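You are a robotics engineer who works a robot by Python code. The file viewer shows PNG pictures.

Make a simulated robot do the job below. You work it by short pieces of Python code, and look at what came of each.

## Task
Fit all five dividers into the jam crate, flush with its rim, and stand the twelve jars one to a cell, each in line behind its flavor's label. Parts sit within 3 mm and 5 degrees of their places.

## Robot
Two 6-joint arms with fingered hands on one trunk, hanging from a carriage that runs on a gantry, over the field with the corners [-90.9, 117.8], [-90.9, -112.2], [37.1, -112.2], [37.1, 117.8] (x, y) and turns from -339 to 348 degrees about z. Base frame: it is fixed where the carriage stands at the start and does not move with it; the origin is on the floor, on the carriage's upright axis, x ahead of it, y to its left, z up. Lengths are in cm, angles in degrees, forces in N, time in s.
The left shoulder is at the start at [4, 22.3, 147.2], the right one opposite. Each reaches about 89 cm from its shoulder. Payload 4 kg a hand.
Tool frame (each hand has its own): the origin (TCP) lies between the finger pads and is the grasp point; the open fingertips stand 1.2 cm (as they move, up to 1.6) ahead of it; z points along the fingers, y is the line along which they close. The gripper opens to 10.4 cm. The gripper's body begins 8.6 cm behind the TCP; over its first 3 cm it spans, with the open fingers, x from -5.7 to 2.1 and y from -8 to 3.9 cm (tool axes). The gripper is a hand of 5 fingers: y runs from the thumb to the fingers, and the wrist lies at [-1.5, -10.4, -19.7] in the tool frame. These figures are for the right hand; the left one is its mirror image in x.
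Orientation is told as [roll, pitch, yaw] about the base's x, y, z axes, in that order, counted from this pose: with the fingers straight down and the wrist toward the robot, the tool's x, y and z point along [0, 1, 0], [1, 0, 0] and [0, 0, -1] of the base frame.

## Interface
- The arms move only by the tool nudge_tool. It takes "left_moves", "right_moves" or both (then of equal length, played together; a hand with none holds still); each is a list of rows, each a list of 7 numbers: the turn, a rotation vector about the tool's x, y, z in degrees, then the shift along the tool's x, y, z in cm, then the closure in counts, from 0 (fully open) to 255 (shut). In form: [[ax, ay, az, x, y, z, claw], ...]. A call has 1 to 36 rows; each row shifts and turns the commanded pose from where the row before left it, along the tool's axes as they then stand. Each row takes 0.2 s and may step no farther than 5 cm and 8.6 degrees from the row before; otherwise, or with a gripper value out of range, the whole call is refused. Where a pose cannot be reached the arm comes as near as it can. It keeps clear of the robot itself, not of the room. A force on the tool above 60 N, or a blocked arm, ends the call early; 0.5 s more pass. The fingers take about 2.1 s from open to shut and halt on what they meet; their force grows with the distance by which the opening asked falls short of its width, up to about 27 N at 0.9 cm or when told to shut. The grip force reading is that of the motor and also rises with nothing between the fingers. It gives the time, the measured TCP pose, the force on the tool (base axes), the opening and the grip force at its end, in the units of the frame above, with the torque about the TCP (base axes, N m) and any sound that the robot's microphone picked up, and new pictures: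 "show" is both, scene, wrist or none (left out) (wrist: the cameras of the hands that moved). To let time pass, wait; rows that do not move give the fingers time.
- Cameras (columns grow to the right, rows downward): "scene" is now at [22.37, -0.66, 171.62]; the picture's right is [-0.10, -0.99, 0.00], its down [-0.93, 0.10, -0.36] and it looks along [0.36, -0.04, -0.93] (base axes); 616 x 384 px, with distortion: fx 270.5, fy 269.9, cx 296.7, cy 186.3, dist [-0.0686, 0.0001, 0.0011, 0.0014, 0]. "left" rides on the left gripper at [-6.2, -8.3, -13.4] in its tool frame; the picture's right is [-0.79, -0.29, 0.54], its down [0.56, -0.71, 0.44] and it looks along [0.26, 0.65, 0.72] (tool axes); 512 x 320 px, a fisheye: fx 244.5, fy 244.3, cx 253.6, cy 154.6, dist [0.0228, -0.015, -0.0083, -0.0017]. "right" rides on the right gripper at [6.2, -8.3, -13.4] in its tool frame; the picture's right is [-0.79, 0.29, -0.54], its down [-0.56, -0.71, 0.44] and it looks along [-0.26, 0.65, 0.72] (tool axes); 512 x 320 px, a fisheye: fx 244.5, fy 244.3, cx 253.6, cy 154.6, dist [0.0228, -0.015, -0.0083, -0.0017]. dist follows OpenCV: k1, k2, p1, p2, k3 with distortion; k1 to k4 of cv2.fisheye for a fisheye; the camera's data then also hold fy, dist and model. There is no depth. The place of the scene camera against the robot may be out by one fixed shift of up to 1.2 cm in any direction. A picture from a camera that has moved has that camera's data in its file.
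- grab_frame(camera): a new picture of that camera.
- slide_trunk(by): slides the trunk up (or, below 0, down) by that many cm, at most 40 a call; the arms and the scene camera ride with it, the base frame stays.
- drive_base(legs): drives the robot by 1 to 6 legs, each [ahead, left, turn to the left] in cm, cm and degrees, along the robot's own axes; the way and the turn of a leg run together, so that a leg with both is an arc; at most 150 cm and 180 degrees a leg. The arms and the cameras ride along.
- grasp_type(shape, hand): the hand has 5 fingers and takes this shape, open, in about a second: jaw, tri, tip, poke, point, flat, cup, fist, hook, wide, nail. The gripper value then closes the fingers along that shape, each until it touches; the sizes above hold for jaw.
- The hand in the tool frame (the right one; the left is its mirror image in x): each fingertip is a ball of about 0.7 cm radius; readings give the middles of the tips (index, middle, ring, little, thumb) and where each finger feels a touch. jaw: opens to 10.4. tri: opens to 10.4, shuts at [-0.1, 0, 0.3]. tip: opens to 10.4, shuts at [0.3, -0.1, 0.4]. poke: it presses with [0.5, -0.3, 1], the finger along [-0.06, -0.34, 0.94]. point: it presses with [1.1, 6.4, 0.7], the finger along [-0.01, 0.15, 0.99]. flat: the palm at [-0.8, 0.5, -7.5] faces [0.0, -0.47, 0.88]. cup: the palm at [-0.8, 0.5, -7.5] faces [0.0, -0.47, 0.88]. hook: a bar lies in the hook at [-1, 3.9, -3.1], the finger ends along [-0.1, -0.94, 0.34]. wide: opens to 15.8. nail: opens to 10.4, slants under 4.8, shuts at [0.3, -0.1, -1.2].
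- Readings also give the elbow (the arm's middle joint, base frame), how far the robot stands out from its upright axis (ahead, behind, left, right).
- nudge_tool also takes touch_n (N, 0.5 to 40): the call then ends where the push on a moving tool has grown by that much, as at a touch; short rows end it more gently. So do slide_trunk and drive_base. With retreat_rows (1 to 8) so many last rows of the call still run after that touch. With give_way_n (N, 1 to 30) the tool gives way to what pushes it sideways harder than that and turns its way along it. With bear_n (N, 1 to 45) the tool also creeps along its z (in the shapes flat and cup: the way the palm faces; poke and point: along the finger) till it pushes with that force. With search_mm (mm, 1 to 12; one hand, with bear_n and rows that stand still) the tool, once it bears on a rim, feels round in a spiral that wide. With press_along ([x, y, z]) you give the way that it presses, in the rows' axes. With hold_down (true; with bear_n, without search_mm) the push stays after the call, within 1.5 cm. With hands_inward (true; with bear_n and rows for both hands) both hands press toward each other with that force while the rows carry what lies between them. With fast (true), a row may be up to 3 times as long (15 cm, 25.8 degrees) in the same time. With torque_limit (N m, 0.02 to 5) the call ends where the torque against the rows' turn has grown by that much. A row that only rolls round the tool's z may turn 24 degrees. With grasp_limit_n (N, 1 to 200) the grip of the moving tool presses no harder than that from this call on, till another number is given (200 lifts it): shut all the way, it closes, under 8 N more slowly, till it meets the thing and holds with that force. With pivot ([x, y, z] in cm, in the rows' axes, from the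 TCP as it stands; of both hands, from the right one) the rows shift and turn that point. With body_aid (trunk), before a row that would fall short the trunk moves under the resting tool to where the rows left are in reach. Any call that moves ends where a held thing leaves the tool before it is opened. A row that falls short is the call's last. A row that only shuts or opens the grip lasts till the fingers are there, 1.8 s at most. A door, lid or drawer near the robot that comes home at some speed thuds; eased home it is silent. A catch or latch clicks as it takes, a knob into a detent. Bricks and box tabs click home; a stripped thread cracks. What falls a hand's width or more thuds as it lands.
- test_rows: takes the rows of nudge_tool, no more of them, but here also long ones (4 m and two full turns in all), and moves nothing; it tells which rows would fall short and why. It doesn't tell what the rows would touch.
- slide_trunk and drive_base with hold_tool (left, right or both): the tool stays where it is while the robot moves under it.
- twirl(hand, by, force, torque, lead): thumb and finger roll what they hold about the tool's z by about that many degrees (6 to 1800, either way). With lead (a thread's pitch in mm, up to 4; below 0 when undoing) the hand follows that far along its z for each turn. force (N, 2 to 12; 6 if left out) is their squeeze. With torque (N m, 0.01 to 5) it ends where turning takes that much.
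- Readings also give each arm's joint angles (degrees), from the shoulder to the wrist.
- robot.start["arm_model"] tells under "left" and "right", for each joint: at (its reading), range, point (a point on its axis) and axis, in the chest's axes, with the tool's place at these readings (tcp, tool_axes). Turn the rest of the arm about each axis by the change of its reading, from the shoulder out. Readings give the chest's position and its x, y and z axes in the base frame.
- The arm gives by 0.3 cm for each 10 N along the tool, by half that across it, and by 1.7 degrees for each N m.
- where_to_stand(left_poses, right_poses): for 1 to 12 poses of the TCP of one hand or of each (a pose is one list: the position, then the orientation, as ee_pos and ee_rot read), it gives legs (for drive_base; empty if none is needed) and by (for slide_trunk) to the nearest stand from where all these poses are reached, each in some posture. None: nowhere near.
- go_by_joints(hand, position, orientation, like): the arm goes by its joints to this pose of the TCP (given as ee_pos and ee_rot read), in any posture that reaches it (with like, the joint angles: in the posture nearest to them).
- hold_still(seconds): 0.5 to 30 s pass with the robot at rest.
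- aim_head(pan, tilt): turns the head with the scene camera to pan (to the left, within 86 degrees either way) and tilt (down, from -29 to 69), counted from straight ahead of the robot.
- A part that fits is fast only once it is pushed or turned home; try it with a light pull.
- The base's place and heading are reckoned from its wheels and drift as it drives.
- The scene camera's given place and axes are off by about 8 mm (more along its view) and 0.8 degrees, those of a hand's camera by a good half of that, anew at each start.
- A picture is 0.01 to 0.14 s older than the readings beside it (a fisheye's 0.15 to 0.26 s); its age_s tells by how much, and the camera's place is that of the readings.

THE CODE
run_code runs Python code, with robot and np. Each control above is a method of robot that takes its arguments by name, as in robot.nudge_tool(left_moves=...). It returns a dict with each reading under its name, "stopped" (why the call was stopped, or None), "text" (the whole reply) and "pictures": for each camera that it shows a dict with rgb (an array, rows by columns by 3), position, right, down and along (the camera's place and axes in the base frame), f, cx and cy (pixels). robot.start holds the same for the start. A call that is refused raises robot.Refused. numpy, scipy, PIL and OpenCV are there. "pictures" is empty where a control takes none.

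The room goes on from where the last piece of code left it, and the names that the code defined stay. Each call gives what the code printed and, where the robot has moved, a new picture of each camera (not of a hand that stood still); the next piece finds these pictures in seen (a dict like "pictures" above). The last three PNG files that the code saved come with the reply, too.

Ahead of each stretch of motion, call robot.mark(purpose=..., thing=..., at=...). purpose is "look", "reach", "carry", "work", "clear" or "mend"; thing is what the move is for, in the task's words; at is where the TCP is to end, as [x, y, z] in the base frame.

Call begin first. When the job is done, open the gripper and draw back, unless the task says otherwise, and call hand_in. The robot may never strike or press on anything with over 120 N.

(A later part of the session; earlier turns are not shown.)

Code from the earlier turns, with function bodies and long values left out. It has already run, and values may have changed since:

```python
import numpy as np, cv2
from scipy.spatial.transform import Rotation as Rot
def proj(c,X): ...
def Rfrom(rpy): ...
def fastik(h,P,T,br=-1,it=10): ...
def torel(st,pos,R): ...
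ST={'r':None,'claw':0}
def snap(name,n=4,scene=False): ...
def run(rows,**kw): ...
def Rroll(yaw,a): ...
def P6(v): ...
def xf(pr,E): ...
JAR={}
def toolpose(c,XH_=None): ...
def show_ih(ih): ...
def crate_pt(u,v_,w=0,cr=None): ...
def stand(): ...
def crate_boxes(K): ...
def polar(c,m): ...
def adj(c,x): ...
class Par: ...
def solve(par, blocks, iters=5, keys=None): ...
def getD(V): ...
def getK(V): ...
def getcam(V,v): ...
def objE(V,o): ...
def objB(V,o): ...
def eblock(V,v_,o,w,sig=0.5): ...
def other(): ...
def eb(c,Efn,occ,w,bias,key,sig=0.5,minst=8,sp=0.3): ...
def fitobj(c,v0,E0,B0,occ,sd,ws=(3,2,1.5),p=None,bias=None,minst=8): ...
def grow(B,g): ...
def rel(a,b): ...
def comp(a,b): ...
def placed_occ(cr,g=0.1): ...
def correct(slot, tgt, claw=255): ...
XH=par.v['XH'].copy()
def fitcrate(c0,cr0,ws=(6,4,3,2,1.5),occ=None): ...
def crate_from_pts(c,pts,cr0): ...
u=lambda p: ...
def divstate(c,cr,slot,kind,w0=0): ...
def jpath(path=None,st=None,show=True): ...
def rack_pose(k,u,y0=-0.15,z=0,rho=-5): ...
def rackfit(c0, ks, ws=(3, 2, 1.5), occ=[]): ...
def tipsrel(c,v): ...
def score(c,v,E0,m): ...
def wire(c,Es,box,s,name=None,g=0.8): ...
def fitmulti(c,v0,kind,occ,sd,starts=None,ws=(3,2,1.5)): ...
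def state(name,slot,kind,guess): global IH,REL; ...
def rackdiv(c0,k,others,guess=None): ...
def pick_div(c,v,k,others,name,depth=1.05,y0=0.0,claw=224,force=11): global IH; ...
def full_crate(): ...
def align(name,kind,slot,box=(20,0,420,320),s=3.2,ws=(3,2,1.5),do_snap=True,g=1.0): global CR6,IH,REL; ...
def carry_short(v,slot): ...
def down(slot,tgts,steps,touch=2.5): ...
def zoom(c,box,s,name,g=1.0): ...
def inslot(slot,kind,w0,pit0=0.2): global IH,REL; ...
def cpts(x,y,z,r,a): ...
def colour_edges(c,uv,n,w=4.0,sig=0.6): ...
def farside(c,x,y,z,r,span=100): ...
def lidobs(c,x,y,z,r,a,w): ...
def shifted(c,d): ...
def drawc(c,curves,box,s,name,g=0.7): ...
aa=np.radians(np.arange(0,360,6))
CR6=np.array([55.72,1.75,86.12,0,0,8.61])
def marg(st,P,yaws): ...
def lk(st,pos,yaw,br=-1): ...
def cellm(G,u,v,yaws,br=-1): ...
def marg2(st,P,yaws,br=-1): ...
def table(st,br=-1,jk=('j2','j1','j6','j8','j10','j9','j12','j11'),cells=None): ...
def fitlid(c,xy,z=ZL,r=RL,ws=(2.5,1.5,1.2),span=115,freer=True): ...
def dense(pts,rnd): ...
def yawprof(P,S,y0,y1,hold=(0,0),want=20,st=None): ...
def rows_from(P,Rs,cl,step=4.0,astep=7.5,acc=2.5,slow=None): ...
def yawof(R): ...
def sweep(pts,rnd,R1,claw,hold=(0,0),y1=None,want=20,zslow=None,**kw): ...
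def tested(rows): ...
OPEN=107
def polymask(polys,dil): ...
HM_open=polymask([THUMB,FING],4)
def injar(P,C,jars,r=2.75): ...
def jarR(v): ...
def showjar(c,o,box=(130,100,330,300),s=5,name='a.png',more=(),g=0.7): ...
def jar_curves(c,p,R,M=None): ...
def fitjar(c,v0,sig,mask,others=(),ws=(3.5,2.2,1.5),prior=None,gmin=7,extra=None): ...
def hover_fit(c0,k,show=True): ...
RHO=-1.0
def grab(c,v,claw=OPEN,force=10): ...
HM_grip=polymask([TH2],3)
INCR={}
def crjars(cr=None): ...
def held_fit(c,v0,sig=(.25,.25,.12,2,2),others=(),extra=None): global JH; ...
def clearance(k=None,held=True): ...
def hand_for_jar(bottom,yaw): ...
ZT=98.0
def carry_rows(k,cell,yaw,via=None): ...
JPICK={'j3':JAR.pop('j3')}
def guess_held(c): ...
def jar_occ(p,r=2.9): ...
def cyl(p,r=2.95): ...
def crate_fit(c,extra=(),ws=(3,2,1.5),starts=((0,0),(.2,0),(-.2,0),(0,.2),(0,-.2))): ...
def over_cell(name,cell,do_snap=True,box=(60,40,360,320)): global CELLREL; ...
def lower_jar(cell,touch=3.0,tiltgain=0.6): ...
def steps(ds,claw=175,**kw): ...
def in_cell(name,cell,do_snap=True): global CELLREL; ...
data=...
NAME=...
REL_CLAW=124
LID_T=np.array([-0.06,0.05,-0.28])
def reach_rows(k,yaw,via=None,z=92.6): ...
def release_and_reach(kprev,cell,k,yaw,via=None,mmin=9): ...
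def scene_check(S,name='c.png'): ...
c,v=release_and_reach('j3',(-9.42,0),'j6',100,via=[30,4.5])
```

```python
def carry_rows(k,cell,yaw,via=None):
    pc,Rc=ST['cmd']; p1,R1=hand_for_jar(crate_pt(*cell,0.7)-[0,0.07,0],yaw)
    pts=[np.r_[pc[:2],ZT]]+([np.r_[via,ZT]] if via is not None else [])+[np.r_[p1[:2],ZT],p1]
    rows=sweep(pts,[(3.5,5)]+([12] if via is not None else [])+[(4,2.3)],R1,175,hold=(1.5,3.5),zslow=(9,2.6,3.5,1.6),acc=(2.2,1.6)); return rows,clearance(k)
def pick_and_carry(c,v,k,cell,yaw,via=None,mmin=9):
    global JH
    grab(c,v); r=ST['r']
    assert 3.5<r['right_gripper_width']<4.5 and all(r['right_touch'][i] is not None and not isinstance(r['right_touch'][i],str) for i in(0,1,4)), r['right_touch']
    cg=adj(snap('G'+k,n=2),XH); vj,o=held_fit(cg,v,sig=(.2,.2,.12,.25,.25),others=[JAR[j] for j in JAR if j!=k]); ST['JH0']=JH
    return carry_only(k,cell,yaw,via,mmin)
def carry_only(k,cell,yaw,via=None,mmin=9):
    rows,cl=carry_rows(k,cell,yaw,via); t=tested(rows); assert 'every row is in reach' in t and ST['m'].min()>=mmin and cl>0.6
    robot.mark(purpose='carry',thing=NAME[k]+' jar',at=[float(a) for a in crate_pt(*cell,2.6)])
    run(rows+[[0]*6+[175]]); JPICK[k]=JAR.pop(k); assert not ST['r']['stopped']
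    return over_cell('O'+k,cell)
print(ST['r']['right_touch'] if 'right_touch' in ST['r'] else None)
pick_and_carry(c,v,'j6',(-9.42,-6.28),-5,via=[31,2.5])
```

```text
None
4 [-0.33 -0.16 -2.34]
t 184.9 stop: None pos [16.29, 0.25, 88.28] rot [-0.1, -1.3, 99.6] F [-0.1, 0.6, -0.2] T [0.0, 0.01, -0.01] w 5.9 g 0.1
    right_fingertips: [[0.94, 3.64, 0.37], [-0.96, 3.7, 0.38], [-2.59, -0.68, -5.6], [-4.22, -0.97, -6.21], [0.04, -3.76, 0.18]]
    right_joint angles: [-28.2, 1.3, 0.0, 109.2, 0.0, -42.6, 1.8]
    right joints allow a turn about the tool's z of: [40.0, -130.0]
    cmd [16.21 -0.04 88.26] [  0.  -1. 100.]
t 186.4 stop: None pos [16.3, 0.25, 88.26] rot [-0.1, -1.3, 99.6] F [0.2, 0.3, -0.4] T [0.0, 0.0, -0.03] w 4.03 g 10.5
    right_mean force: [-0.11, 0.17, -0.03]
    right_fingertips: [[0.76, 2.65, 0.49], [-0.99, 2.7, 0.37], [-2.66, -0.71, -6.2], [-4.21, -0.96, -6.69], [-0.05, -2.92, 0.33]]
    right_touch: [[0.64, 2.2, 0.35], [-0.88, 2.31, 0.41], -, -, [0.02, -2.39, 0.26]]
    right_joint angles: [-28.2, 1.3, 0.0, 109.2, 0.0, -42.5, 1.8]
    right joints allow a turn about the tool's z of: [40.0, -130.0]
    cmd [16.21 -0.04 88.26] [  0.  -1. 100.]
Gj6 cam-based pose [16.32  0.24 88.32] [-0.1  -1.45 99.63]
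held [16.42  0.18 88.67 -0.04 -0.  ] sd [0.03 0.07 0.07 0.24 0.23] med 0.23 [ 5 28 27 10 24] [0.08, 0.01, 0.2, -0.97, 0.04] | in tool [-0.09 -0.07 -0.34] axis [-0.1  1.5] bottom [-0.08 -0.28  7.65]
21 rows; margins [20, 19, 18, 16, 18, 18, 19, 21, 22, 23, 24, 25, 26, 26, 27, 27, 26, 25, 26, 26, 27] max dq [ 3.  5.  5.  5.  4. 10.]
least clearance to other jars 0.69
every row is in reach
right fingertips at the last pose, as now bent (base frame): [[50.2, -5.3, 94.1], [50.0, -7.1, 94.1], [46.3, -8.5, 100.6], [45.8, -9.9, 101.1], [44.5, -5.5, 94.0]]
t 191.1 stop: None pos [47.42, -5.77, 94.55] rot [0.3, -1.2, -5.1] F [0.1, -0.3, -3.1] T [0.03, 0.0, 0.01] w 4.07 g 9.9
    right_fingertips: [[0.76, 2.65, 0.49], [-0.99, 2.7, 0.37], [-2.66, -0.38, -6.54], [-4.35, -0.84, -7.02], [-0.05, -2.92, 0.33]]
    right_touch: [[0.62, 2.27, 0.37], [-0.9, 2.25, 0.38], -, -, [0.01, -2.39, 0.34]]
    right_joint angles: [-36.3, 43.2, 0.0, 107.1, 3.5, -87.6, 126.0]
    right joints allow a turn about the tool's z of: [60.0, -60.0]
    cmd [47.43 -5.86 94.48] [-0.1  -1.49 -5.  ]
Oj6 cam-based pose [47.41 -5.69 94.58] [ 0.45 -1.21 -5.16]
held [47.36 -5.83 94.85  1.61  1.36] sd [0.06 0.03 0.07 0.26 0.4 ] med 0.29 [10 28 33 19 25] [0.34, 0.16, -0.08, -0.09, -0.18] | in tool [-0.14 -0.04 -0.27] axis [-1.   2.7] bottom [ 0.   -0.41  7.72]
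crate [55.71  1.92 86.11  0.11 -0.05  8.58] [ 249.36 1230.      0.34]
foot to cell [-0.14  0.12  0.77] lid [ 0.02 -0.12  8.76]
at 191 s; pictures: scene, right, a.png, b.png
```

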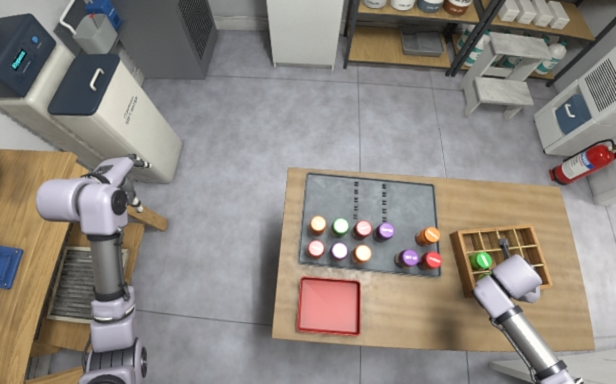

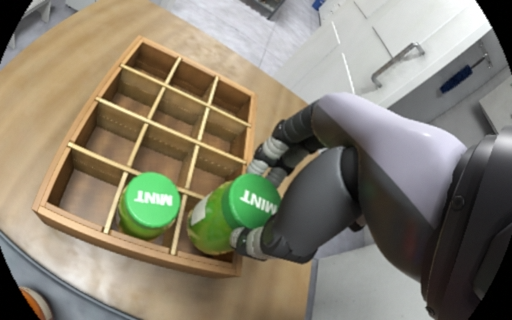

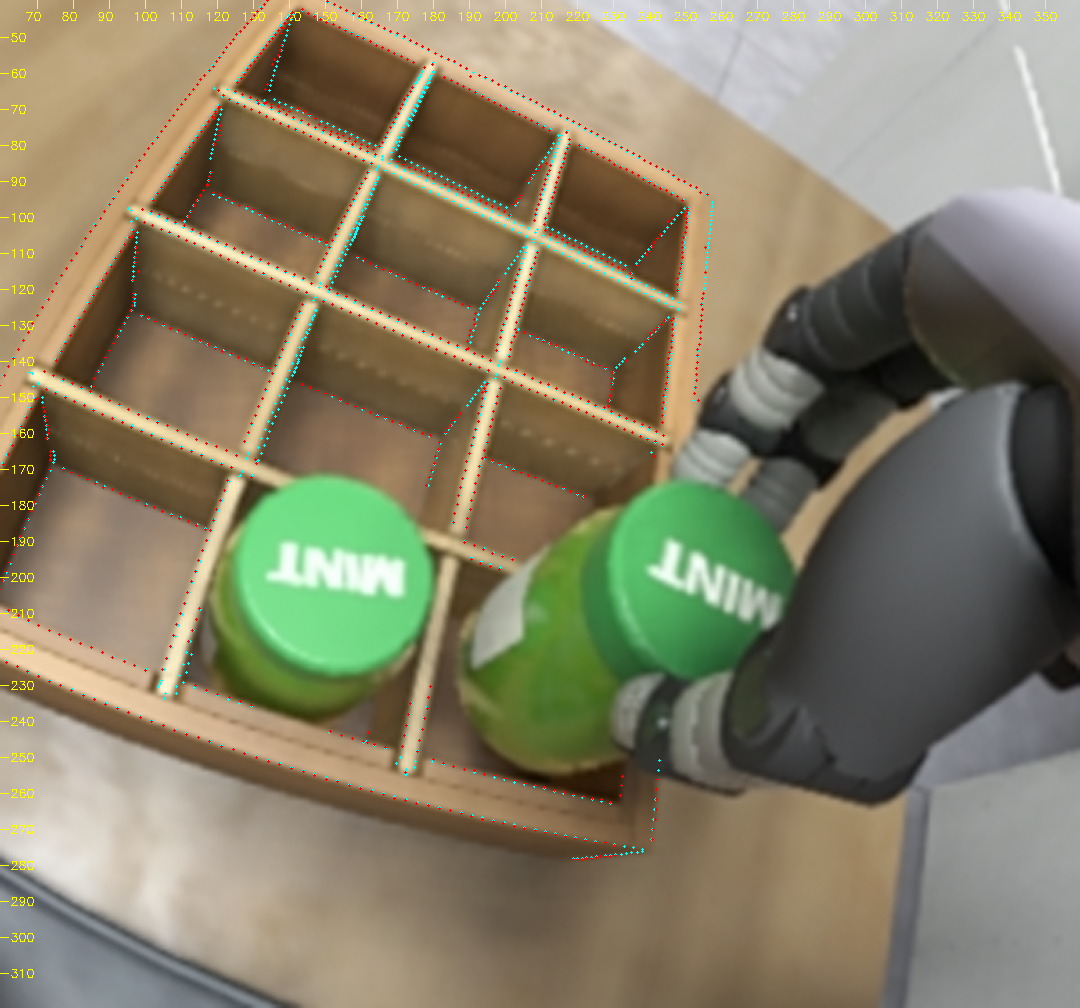

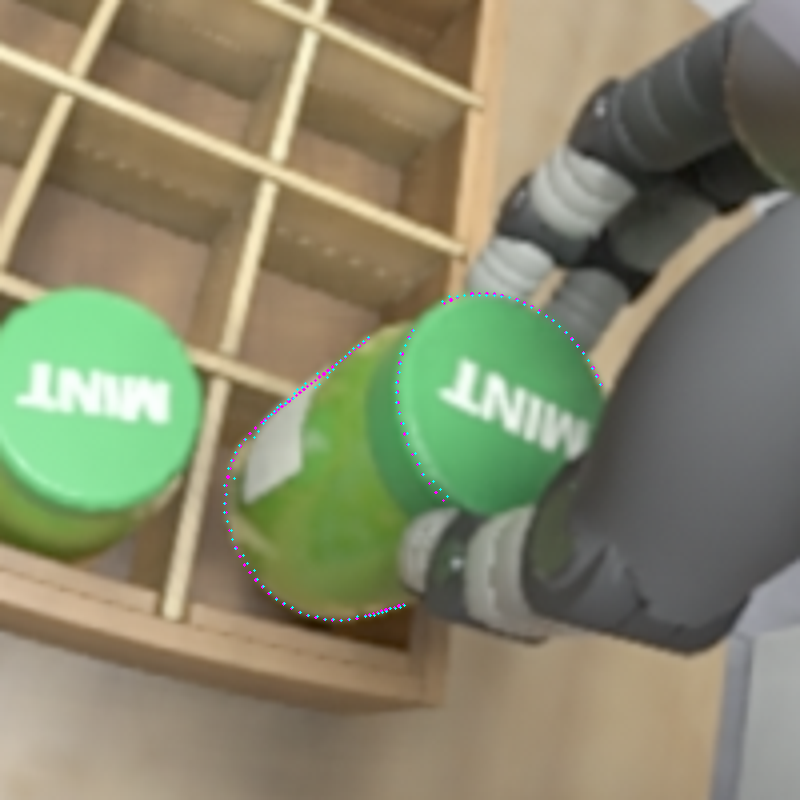

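```python
def lids_in_crate(c=None,cr=None,held=True):
    c=c or ST['c']; cr=ST['crv'] if cr is None else cr; p,R=P6(cr); out={}
    for k,(u,v_) in INCR.items():
        j=xf((p,R),np.array([[u,v_,3.14]]))[0]; uv=proj(c,j[None])[0]
        if not(25<uv[0]<480 and 25<uv[1]<300): continue
        oth=[x for x in crjars(cr) if np.linalg.norm(x[:2]-j[:2])>1]+([ST['jv'][:3]] if held else [])
        try: v,o=fitjar(c,np.r_[j,0,0],[.3,.3,.03,.1,.1],HM_grip if held else HM_open,oth,extra=lambda P:P[:,2]>j[2]-0.5)
        except Exception as e: continue
        if o['n'].sum()>25: out[k]=((v[:3]-j)@R); print('  ',k,NAME[k],out[k].round(2),'med',round(o['med'],2),o['n'][3:],o['out'][3:])
    return out
def rows_to(P,Rs,claw=175):
    rows=[]; p,R=ST['cmd']
    for q,Q in zip(P,Rs): rows.append([float(x) for x in np.r_[np.degrees(Rot.from_matrix(R.T@Q).as_rotvec()),R.T@(q-p)]]+[claw]); p,R=q,Q
    return rows
def lower1(cell,touch=3.0,tiltgain=0.6,end=4.05):
    b,t=CELLREL; pcr,Rcr=P6(CR6); pc,Rc=ST['cmd']
    ax=Rcr@((t-b)/8); rv=np.cross(ax,[0,0,1.])*tiltgain; R1=Rot.from_rotvec(rv).as_matrix()@Rc
    m=b+0.3*(t-b); loc=JH[0]-5.6*JH[1]; f1=pc+Rc@loc+Rcr@np.array([-m[0],-m[1],0]); p1=f1-R1@loc
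    h=b[2]; zs=[-(h-0.35)*0.5,-(h-0.35),-(h+0.05),-(h+0.5)]+list(-np.linspace(h+1.0,h+end,7))
    f=[0.6]+[1]*(len(zs)-1); rows=rows_to([pc+(p1-pc)*a+[0,0,z] for a,z in zip(f,zs)],[Rot.from_rotvec(rv*a).as_matrix()@Rc for a in f])
    return run(rows,touch_n=touch)
def lower2(cell,gain=0.9,touch=5):
    b,t=CELLREL; Rcr=P6(CR6)[1]; pc,Rc=ST['cmd']; m=t+0.35*(b-t); d=-gain*Rcr@np.array([m[0],m[1],0]); h=t[2]-3.14
    zs=[0.3*h,0.6*h,0.85*h,h+0.02,h+0.12]; rows=rows_to([pc+d*a-[0,0,z] for a,z in zip([0.6,1,1,1,1],zs)],[Rc]*5)
    return run(rows+[[0]*6+[175]]*2,touch_n=touch)
lids_in_crate()
cell=(-9.42,-6.28); lower1(cell); in_cell('Ij6',cell); lids_in_crate()
```

```text
j3 mint [ 0.12  0.09 -0.  ] med 0.52 [29 45] [-0.2, 0.03]
t 193.8 stop: None pos [47.32, -5.76, 89.59] rot [-0.4, -2.1, -5.1] F [-0.3, -0.5, -2.0] T [0.02, -0.01, 0.01] w 4.04 g 10.1
    right_fingertips: [[0.76, 2.65, 0.49], [-0.99, 2.7, 0.37], [-2.66, -0.38, -6.54], [-4.33, -0.74, -7.04], [-0.05, -2.92, 0.33]]
    right_touch: [[0.56, 2.18, 0.39], [-0.88, 2.23, 0.37], -, -, [-0.09, -2.43, 0.35]]
    right_joint angles: [-29.3, 33.6, 0.0, 95.6, -5.0, -82.4, 119.5]
    right joints allow a turn about the tool's z of: [70.0, -80.0]
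    cmd [47.46 -5.8  89.66] [-0.92 -2.4  -4.97]
Ij6 cam-based pose [47.48 -5.84 89.68] [-0.38 -2.19 -5.13]
lid in tool [-0.13 -0.04 -0.27] 0.2 [ 0  7  0 19 25] crate [55.66  1.78 86.11 -0.03 -0.09  8.54] [ 188.   1104.      0.36]
foot to cell [ 0.06 -0.04 -4.15] lid [ 0.13 -0.15  3.85]
   j3 mint [0.06 0.15 0.  ] med 0.24 [29 45] [-0.09, 0.03]
at 194 s; pictures: scene, right, a.png
```

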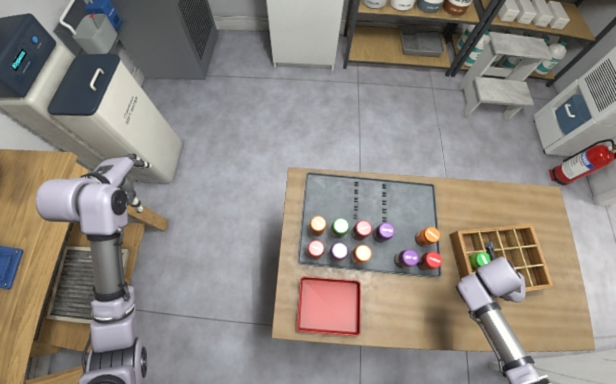

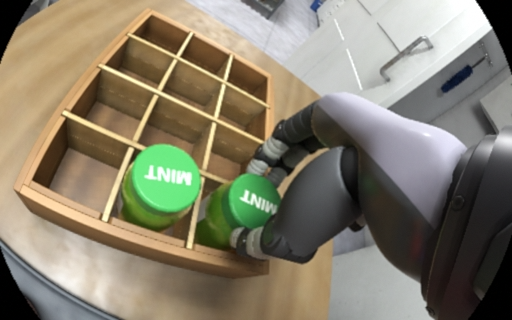

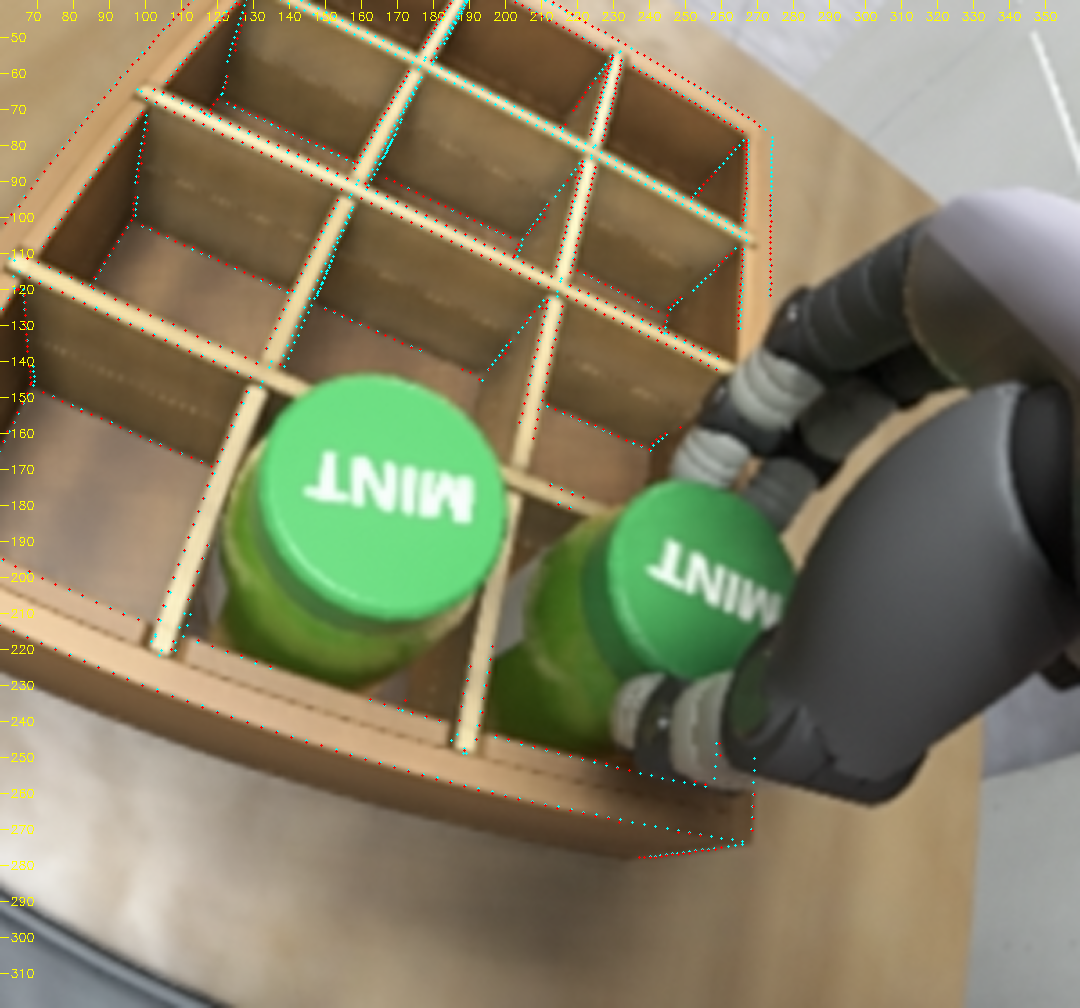

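```python
lower2(cell); in_cell('Fj6',cell)
```

```text
t 195.7 stop: stopped in row 7 (right hand): the force on the tool changed by as much as was asked; the commanded pose now lies on the row's line, as far along as the tool got pos [47.31, -5.6, 88.96] rot [-0.4, -2.1, -5.1] F [-0.1, -0.2, -1.0] T [0.01, 0.03, 0.02] w 3.91 g 10.5
    right_mean force: [1.21, -1.56, 3.77]
    right_fingertips: [[0.78, 2.63, 0.4], [-0.99, 2.7, 0.37], [-2.66, -0.38, -6.54], [-4.34, -0.7, -6.96], [-0.06, -2.81, 0.34]]
    right_touch: [[0.62, 2.2, 0.43], [-0.92, 2.3, 0.44], -, -, [-0.1, -2.44, 0.28]]
    right_joint angles: [-28.2, 32.5, 0.0, 93.9, -5.9, -81.5, 118.9]
    right joints allow a turn about the tool's z of: [70.0, -80.0]
    stopped in row 7 (right hand): the force on the tool changed by as much as was asked; the commanded pose now lies on the row's line, as far along as the tool got
    cmd [47.34 -5.71 88.96] [-0.92 -2.4  -4.97]
Fj6 cam-based pose [47.49 -5.62 88.93] [-0.26 -2.3  -5.12]
lid in tool [-0.17 -0.07 -0.27] 0.25 [ 0  4  0 19 25] crate [55.75  1.82 86.08  0.06 -0.22  8.55] [ 185.46 1054.      0.41]
foot to cell [-0.03  0.12 -4.84] lid [0.04 0.01 3.16]
at 196 s; pictures: scene, right, a.png
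```

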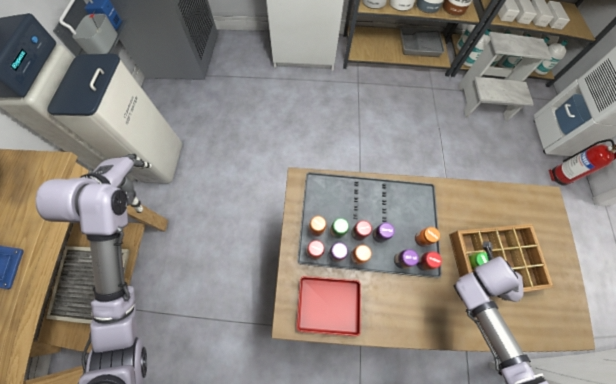

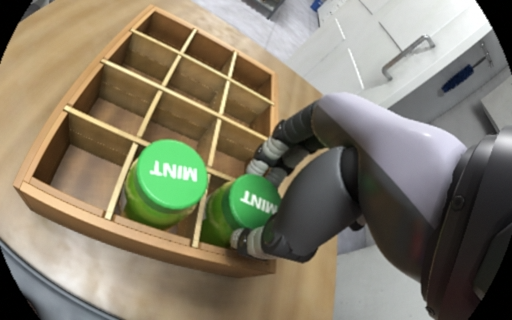

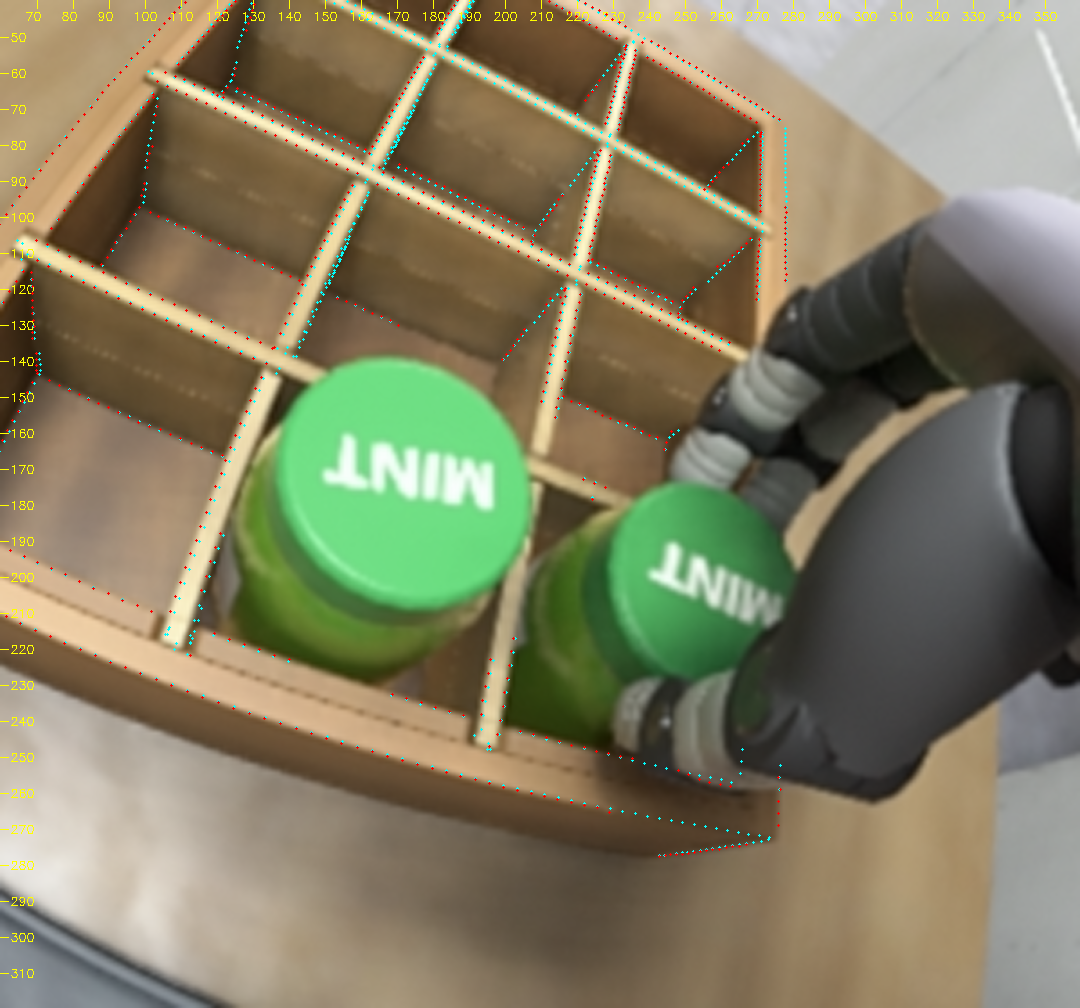

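```python
CR6=np.array([55.70,1.78,86.11,0,0,8.58])
def lower2(cell,gain=0.9,touch=6):
    b,t=CELLREL; Rcr=P6(CR6)[1]; pc,Rc=ST['cmd']; m=t+0.35*(b-t); d=-gain*Rcr@np.array([m[0],m[1],0]); h=t[2]-3.15
    zs=[0.3*h,0.62*h,0.88*h,h+0.04]; rows=rows_to([pc+d*a-[0,0,z] for a,z in zip([0.6,1,1,1],zs)],[Rc]*4)
    return run(rows+[[0]*6+[175]]*2,touch_n=touch)
c,v=release_and_reach('j6',cell,'j2',30)
scene_check(SHj2)
```

```text
9 rows; margins [32, 31, 30, 31, 33, 36, 37, 33, 33] max dq [3. 6. 5. 6. 3. 8.]
every row is in reach
right fingertips at the last pose, as now bent (base frame): [[32.7, 1.9, 90.3], [33.7, 0.3, 90.2], [31.8, -2.8, 97.1], [32.3, -4.3, 97.5], [28.4, -1.7, 90.2]]
t 197.2 stop: None pos [47.29, -5.62, 88.84] rot [-0.4, -2.3, -5.1] F [0.5, 0.6, 0.7] T [-0.02, -0.03, -0.01] w 5.37 g 0.1
    right_mean force: [0.32, -0.42, 0.38]
    right_fingertips: [[0.89, 3.35, 0.38], [-1.03, 3.36, 0.48], [-2.69, -0.79, -5.71], [-4.17, -0.88, -6.3], [-0.03, -3.5, 0.35]]
    right_joint angles: [-28.1, 32.3, 0.0, 93.6, -6.1, -81.4, 118.8]
    right joints allow a turn about the tool's z of: [70.0, -80.0]
    cmd [47.34 -5.71 88.96] [-0.92 -2.4  -4.97]
t 199.5 stop: None pos [30.86, 0.08, 90.6] rot [0.2, -1.4, 29.7] F [0.0, -0.6, 0.5] T [-0.02, -0.04, -0.02] w 6.06 g 0.2
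    right_fingertips: [[0.93, 3.75, 0.46], [-1.08, 3.66, 0.35], [-2.69, -0.79, -5.71], [-4.22, -0.92, -6.26], [-0.04, -3.77, 0.33]]
    right_joint angles: [-24.4, 10.2, 0.0, 103.6, -29.3, -70.7, 83.7]
    right joints allow a turn about the tool's z of: [70.0, -210.0]
    cmd [30.87 -0.23 90.6 ] [ 0. -1. 30.]
Hj2 cam-based pose [31.13 -0.12 90.7 ] [ 0.25 -1.28 29.62]
j2 [30.94 -0.24 88.54  0.01  0.03] med 0.49 [12 27 14 21 33] [0.3, 0.03, 0.57, -0.56, -0.35] lid in tool [-0.02 -0.28  2.15]
crate [55.82  1.62 86.11  0.    0.    8.44] [ 54.46 341.     0.3 ]
j3 mint [0.13 0.24] [2.35 0.17]
j6 mint [0.14 0.01] [2.35 0.14]
at 200 s; pictures: scene, right, a.png, c.png
```

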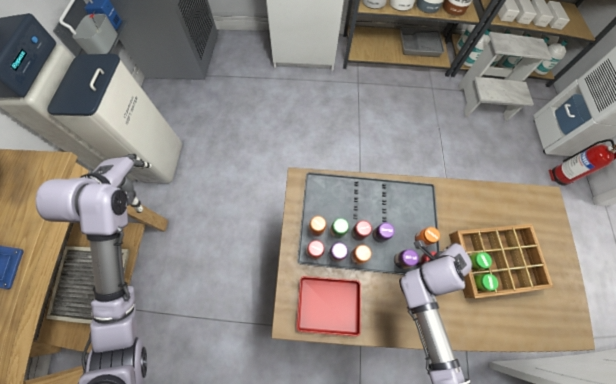

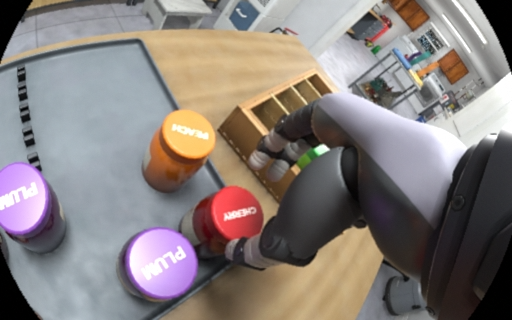

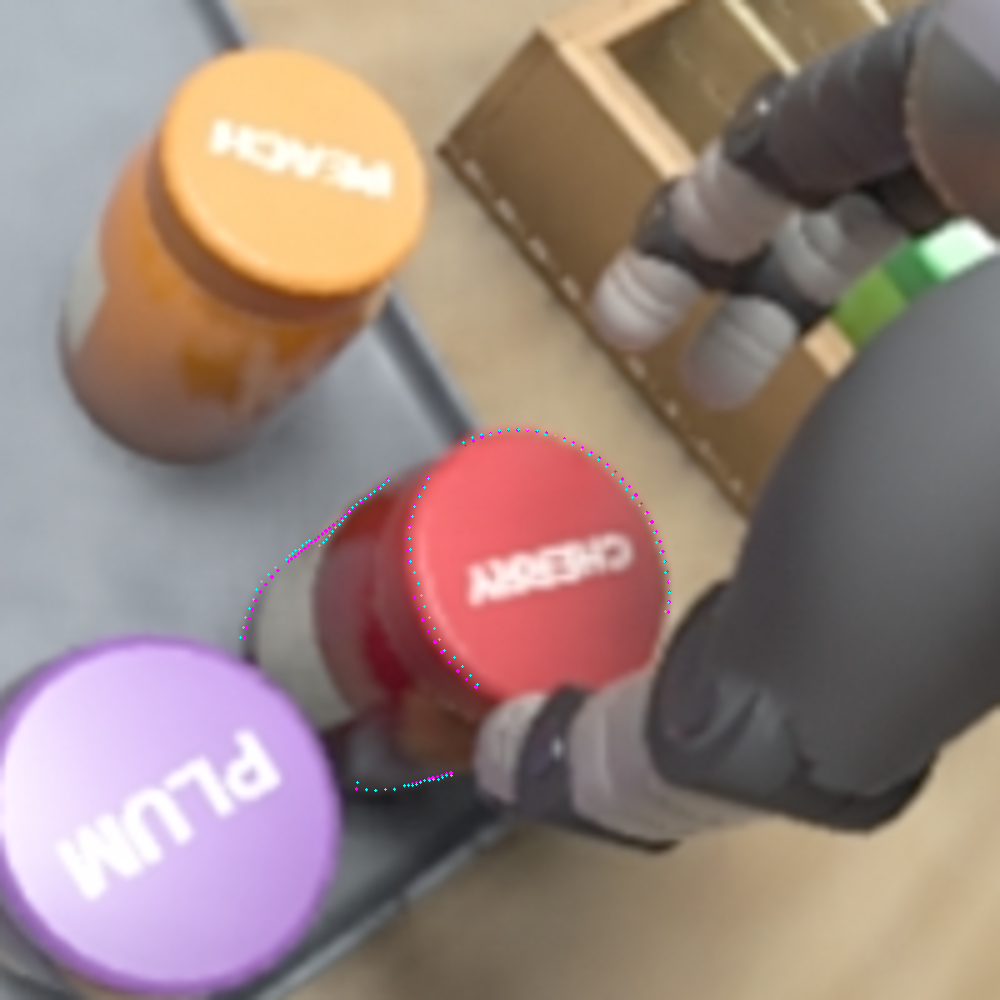

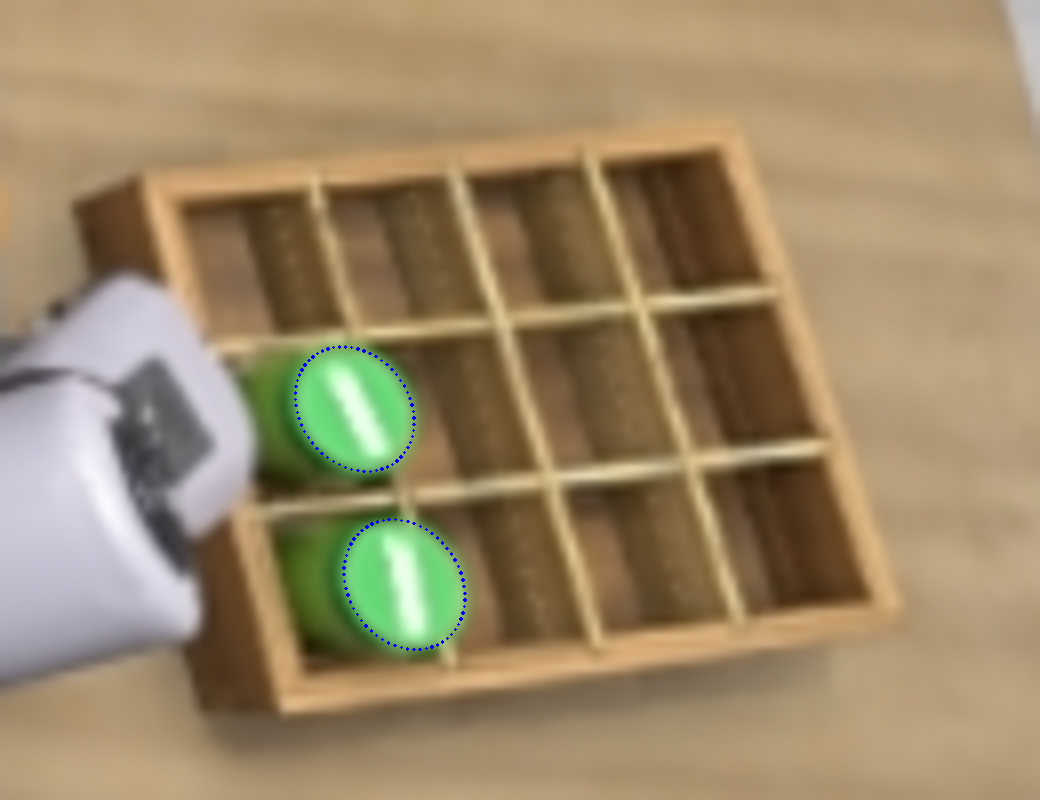

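```python
REL_CLAW=128
cell=(-3.14,0)
pick_and_carry(c,v,'j2',cell,-25); lids_in_crate()
```

```text
4 [-0.27 -0.09 -2.44]
t 200.7 stop: None pos [30.82, -0.21, 88.07] rot [0.2, -1.4, 29.7] F [-0.3, 0.1, -0.5] T [0.02, 0.0, 0.01] w 6.06 g 0.1
    right_fingertips: [[0.93, 3.75, 0.46], [-1.08, 3.66, 0.35], [-2.69, -0.79, -5.71], [-4.22, -0.92, -6.26], [-0.04, -3.77, 0.33]]
    right_joint angles: [-23.8, 9.0, 0.0, 98.4, -31.3, -66.6, 86.0]
    right joints allow a turn about the tool's z of: [80.0, -210.0]
    cmd [30.61 -0.31 88.16] [ 0. -1. 30.]
t 202.2 stop: None pos [30.81, -0.21, 88.06] rot [0.2, -1.4, 29.7] F [0.5, 0.3, -0.2] T [0.0, -0.03, -0.02] w 4.06 g 9.2
    right_mean force: [-0.02, 0.06, 0.12]
    right_fingertips: [[0.81, 2.66, 0.36], [-1.06, 2.56, 0.43], [-2.56, -0.67, -6.15], [-4.18, -0.9, -6.73], [-0.05, -2.88, 0.32]]
    right_touch: [[0.66, 2.32, 0.38], [-0.96, 2.22, 0.35], -, -, [-0.1, -2.32, 0.31]]
    right_joint angles: [-23.8, 9.0, 0.0, 98.4, -31.3, -66.6, 86.0]
    right joints allow a turn about the tool's z of: [80.0, -210.0]
    cmd [30.61 -0.31 88.16] [ 0. -1. 30.]
Gj2 cam-based pose [30.76 -0.33 88.21] [ 0.34 -1.28 29.73]
held [30.79 -0.24 88.48 -0.06  0.01] sd [0.07 0.02 0.08 0.22 0.24] med 0.27 [ 0 25  5 20 27] [None, -0.09, -1.0, -0.01, 0.03] | in tool [ 0.05  0.08 -0.27] axis [0.4 1.3] bottom [ 0.   -0.11  7.73]
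14 rows; margins [31, 31, 32, 29, 24, 21, 20, 19, 19, 17, 16, 17, 18, 19] max dq [3. 8. 5. 8. 6. 8.]
least clearance to other jars 0.42
every row is in reach
right fingertips at the last pose, as now bent (base frame): [[55.3, 0.8, 94.2], [54.4, -0.8, 94.2], [50.6, -0.9, 100.7], [49.8, -2.2, 101.2], [49.9, 2.5, 94.2]]
Traceback (most recent call last):
  File "code143", line 3, in <module>
    pick_and_carry(c,v,'j2',cell,-25); lids_in_crate()
    ~~~~~~~~~~~~~~^^^^^^^^^^^^^^^^^^^
  File "code139", line 10, in pick_and_carry
    return carry_only(k,cell,yaw,via,mmin)
  File "code139", line 12, in carry_only
    rows,cl=carry_rows(k,cell,yaw,via); t=tested(rows); assert 'every row is in reach' in t and ST['m'].min()>=mmin and cl>0.6
                                                               ^^^^^^^^^^^^^^^^^^^^^^^^^^^^^^^^^^^^^^^^^^^^^^^^^^^^^^^^^^^^^^^
AssertionError
at 202 s; pictures: scene, right
```

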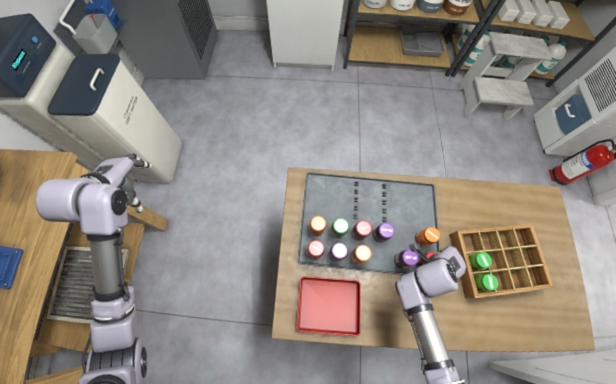

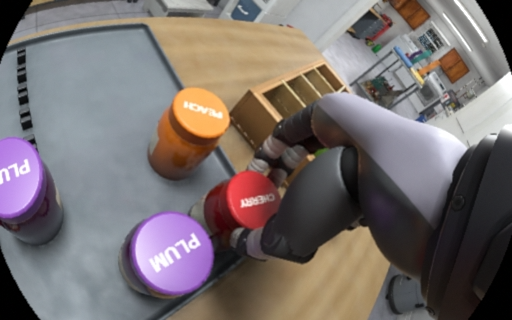

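```python
ZT=99.2
def crjars(cr=None):
    return [xf(P6(CR6 if cr is None else cr),np.array([[u,v,3.14]]))[0] for u,v in INCR.values()]
def clearance(k=None,held=True):
    P=np.array([ST['cmd'][0]]+[p for p,R in ST['path']]); t=np.linspace(0,len(P)-1,len(P)*8); P=np.c_[[np.interp(t,np.arange(len(P)),P[:,i]) for i in range(3)]].T
    best=9
    for j in [JAR[n] for n in JAR if n!=k]+crjars():
        d=np.hypot(*(P[:,:2]-j[:2]).T); zb=P[:,2]-7.75
        best=min(best,np.maximum(d-2.67-2.37,zb-j[2]).min(),np.maximum(d-5.34,zb-(j[2]-1.6)).min())
    print('least clearance to other jars',round(best,2)); return best
def carry_rows(k,cell,yaw,via=None):
    pc,Rc=ST['cmd']; p1,R1=hand_for_jar(crate_pt(*cell,0.7)-[0,0.07,0],yaw)
    pts=[np.r_[pc[:2],ZT]]+([np.r_[via,ZT]] if via is not None else [])+[np.r_[p1[:2],ZT],p1]
    rows=sweep(pts,[(4.2,5)]+([12] if via is not None else [])+[(4,2.6)],R1,175,hold=(1.5,3.5),zslow=(10,2.8,4.5,1.7),acc=(2.2,1.6)); return rows,clearance(k)
carry_only('j2',cell,-25); lids_in_crate()
```

```text
15 rows; margins [31, 32, 32, 31, 25, 21, 20, 20, 19, 18, 17, 17, 17, 18, 19] max dq [3. 9. 5. 8. 6. 9.]
least clearance to other jars 0.76
every row is in reach
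right fingertips at the last pose, as now bent (base frame): [[55.3, 0.8, 94.2], [54.4, -0.8, 94.2], [50.6, -0.9, 100.7], [49.8, -2.2, 101.1], [49.9, 2.5, 94.2]]
t 205.6 stop: None pos [52.39, 1.23, 94.49] rot [0.6, -1.0, -24.8] F [0.6, 0.0, -2.4] T [0.01, -0.04, -0.04] w 4.06 g 9.9
    right_fingertips: [[0.81, 2.66, 0.36], [-1.06, 2.56, 0.43], [-2.7, -0.34, -6.65], [-4.28, -0.7, -7.08], [-0.05, -2.88, 0.32]]
    right_touch: [[0.71, 2.26, 0.48], [-0.9, 2.07, 0.33], -, -, [-0.03, -2.38, 0.33]]
    right_joint angles: [-13.2, 41.5, 0.0, 86.4, 10.4, -95.6, 125.9]
    right joints allow a turn about the tool's z of: [70.0, -100.0]
    cmd [52.51  1.22 94.54] [  0.39  -1.32 -25.01]
Oj2 cam-based pose [52.68  1.28 94.52] [  0.64  -1.09 -24.76]
held [52.88  1.25 94.64 -2.29 -0.28] sd [0.05 0.05 0.09 0.29 0.46] med 0.78 [ 3 28 32 20 27] [0.83, 0.6, -0.09, -0.21, -0.78] | in tool [ 0.06  0.2  -0.11] axis [ 2.6 -0.1] bottom [-0.31  0.22  7.88]
crate [55.91  1.85 86.03  0.27 -0.39  8.77] [154.53 965.     0.35]
foot to cell [ 0.04 -0.45  0.64] lid [ 0.1  -0.09  8.64]
   j3 mint [ 0.05  0.15 -0.  ] med 0.34 [29 45] [-0.23, -0.04]
   j6 mint [ 0.11 -0.09 -0.  ] med 0.2 [20 25] [-0.08, -0.15]
at 206 s; pictures: scene, right, a.png, b.png
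```

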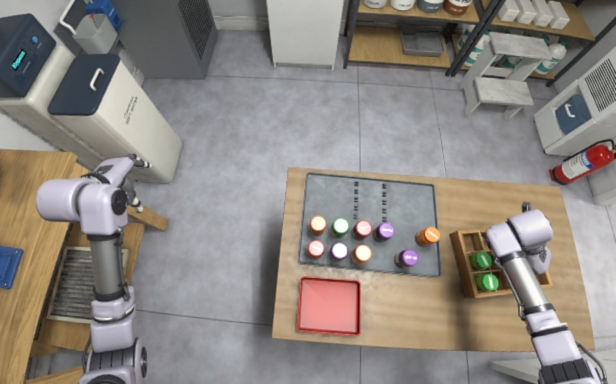

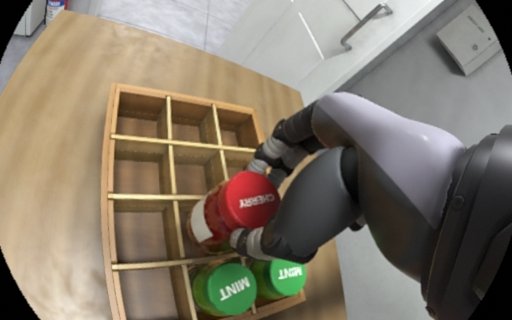

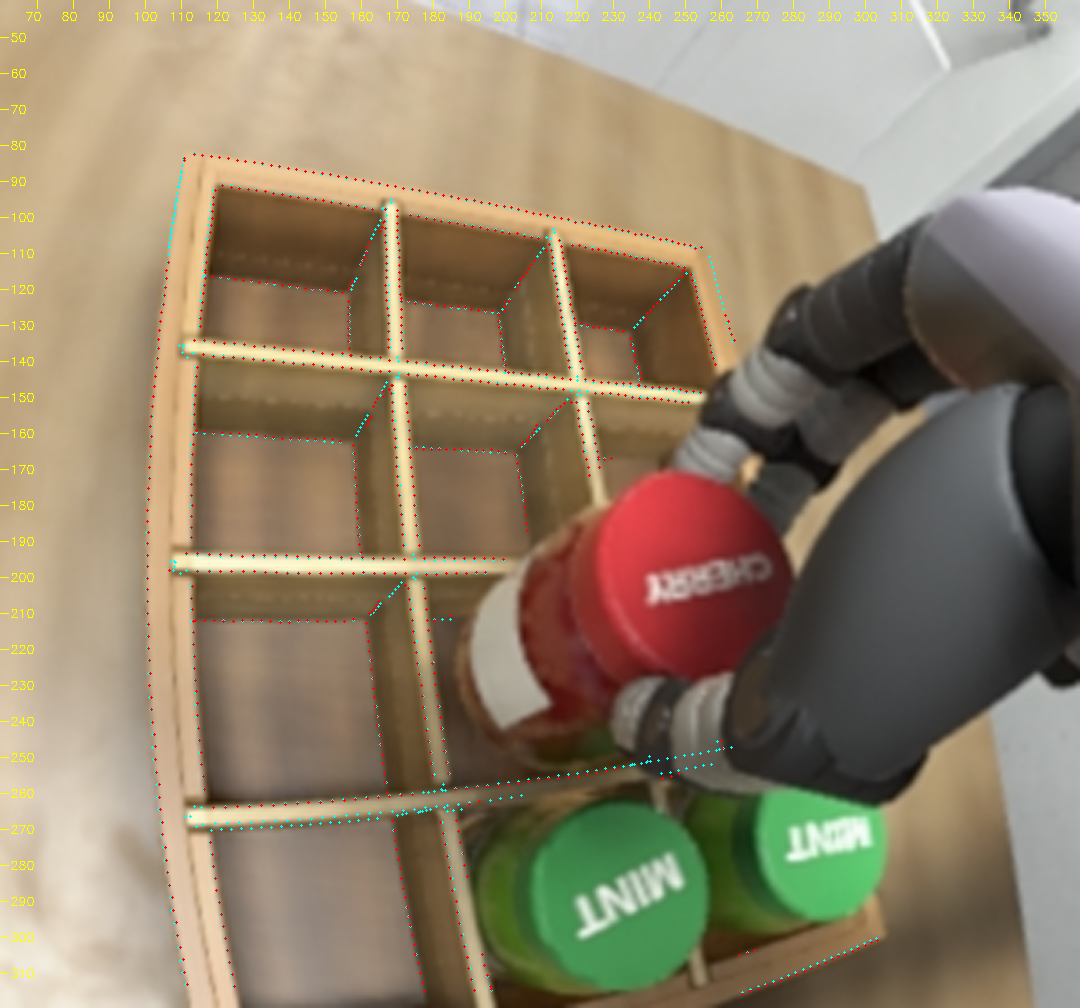

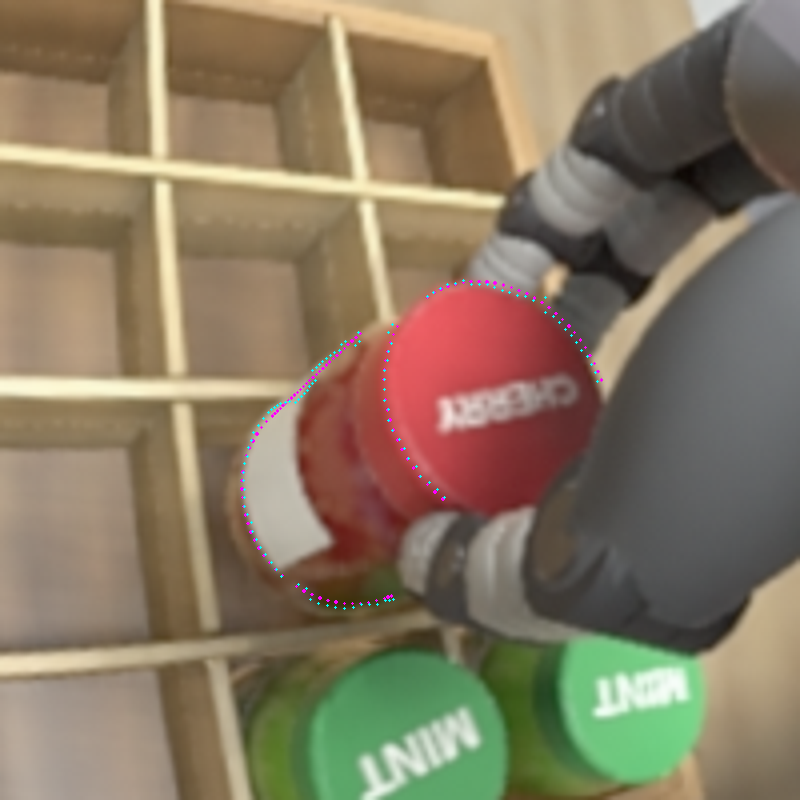

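```python
def held_fit(c,v0,sig=(.15,.15,.08,1.0,1.0),others=(),extra=None,ws=(2.2,1.6,1.3)):
    global JH
    v,o=fitjar(c,v0,sig,HM_grip,others,extra=extra,ws=ws,gmin=5); pt,Rt=toolpose(c); JH=((v[:3]-pt)@Rt,jarR(v)[:,2]@Rt)
    print('held',v.round(2),'sd',o['sd'].round(2),'med',round(o['med'],2),o['n'],o['out'],'| in tool',JH[0].round(2),'axis',np.degrees(JH[1][:2]).round(1),'bottom',(JH[0]-8*JH[1]).round(2)); return v,o
JH=ST['JH0']; over_cell('Oj2',cell,do_snap=False)
```

```text
held [52.84  1.28 94.71 -1.95 -0.17] sd [0.04 0.04 0.07 0.27 0.39] med 0.69 [ 5 27 32 20 28] [0.66, 0.86, -0.38, -0.15, -0.9] | in tool [ 0.07  0.15 -0.18] axis [2.3 0.1] bottom [-0.25  0.14  7.81]
crate [55.91  1.85 86.03  0.27 -0.39  8.77] [154.87 965.     0.36]
foot to cell [ 0.   -0.36  0.71] lid [ 0.07 -0.05  8.7 ]
at 206 s; pictures: a.png, b.png
```

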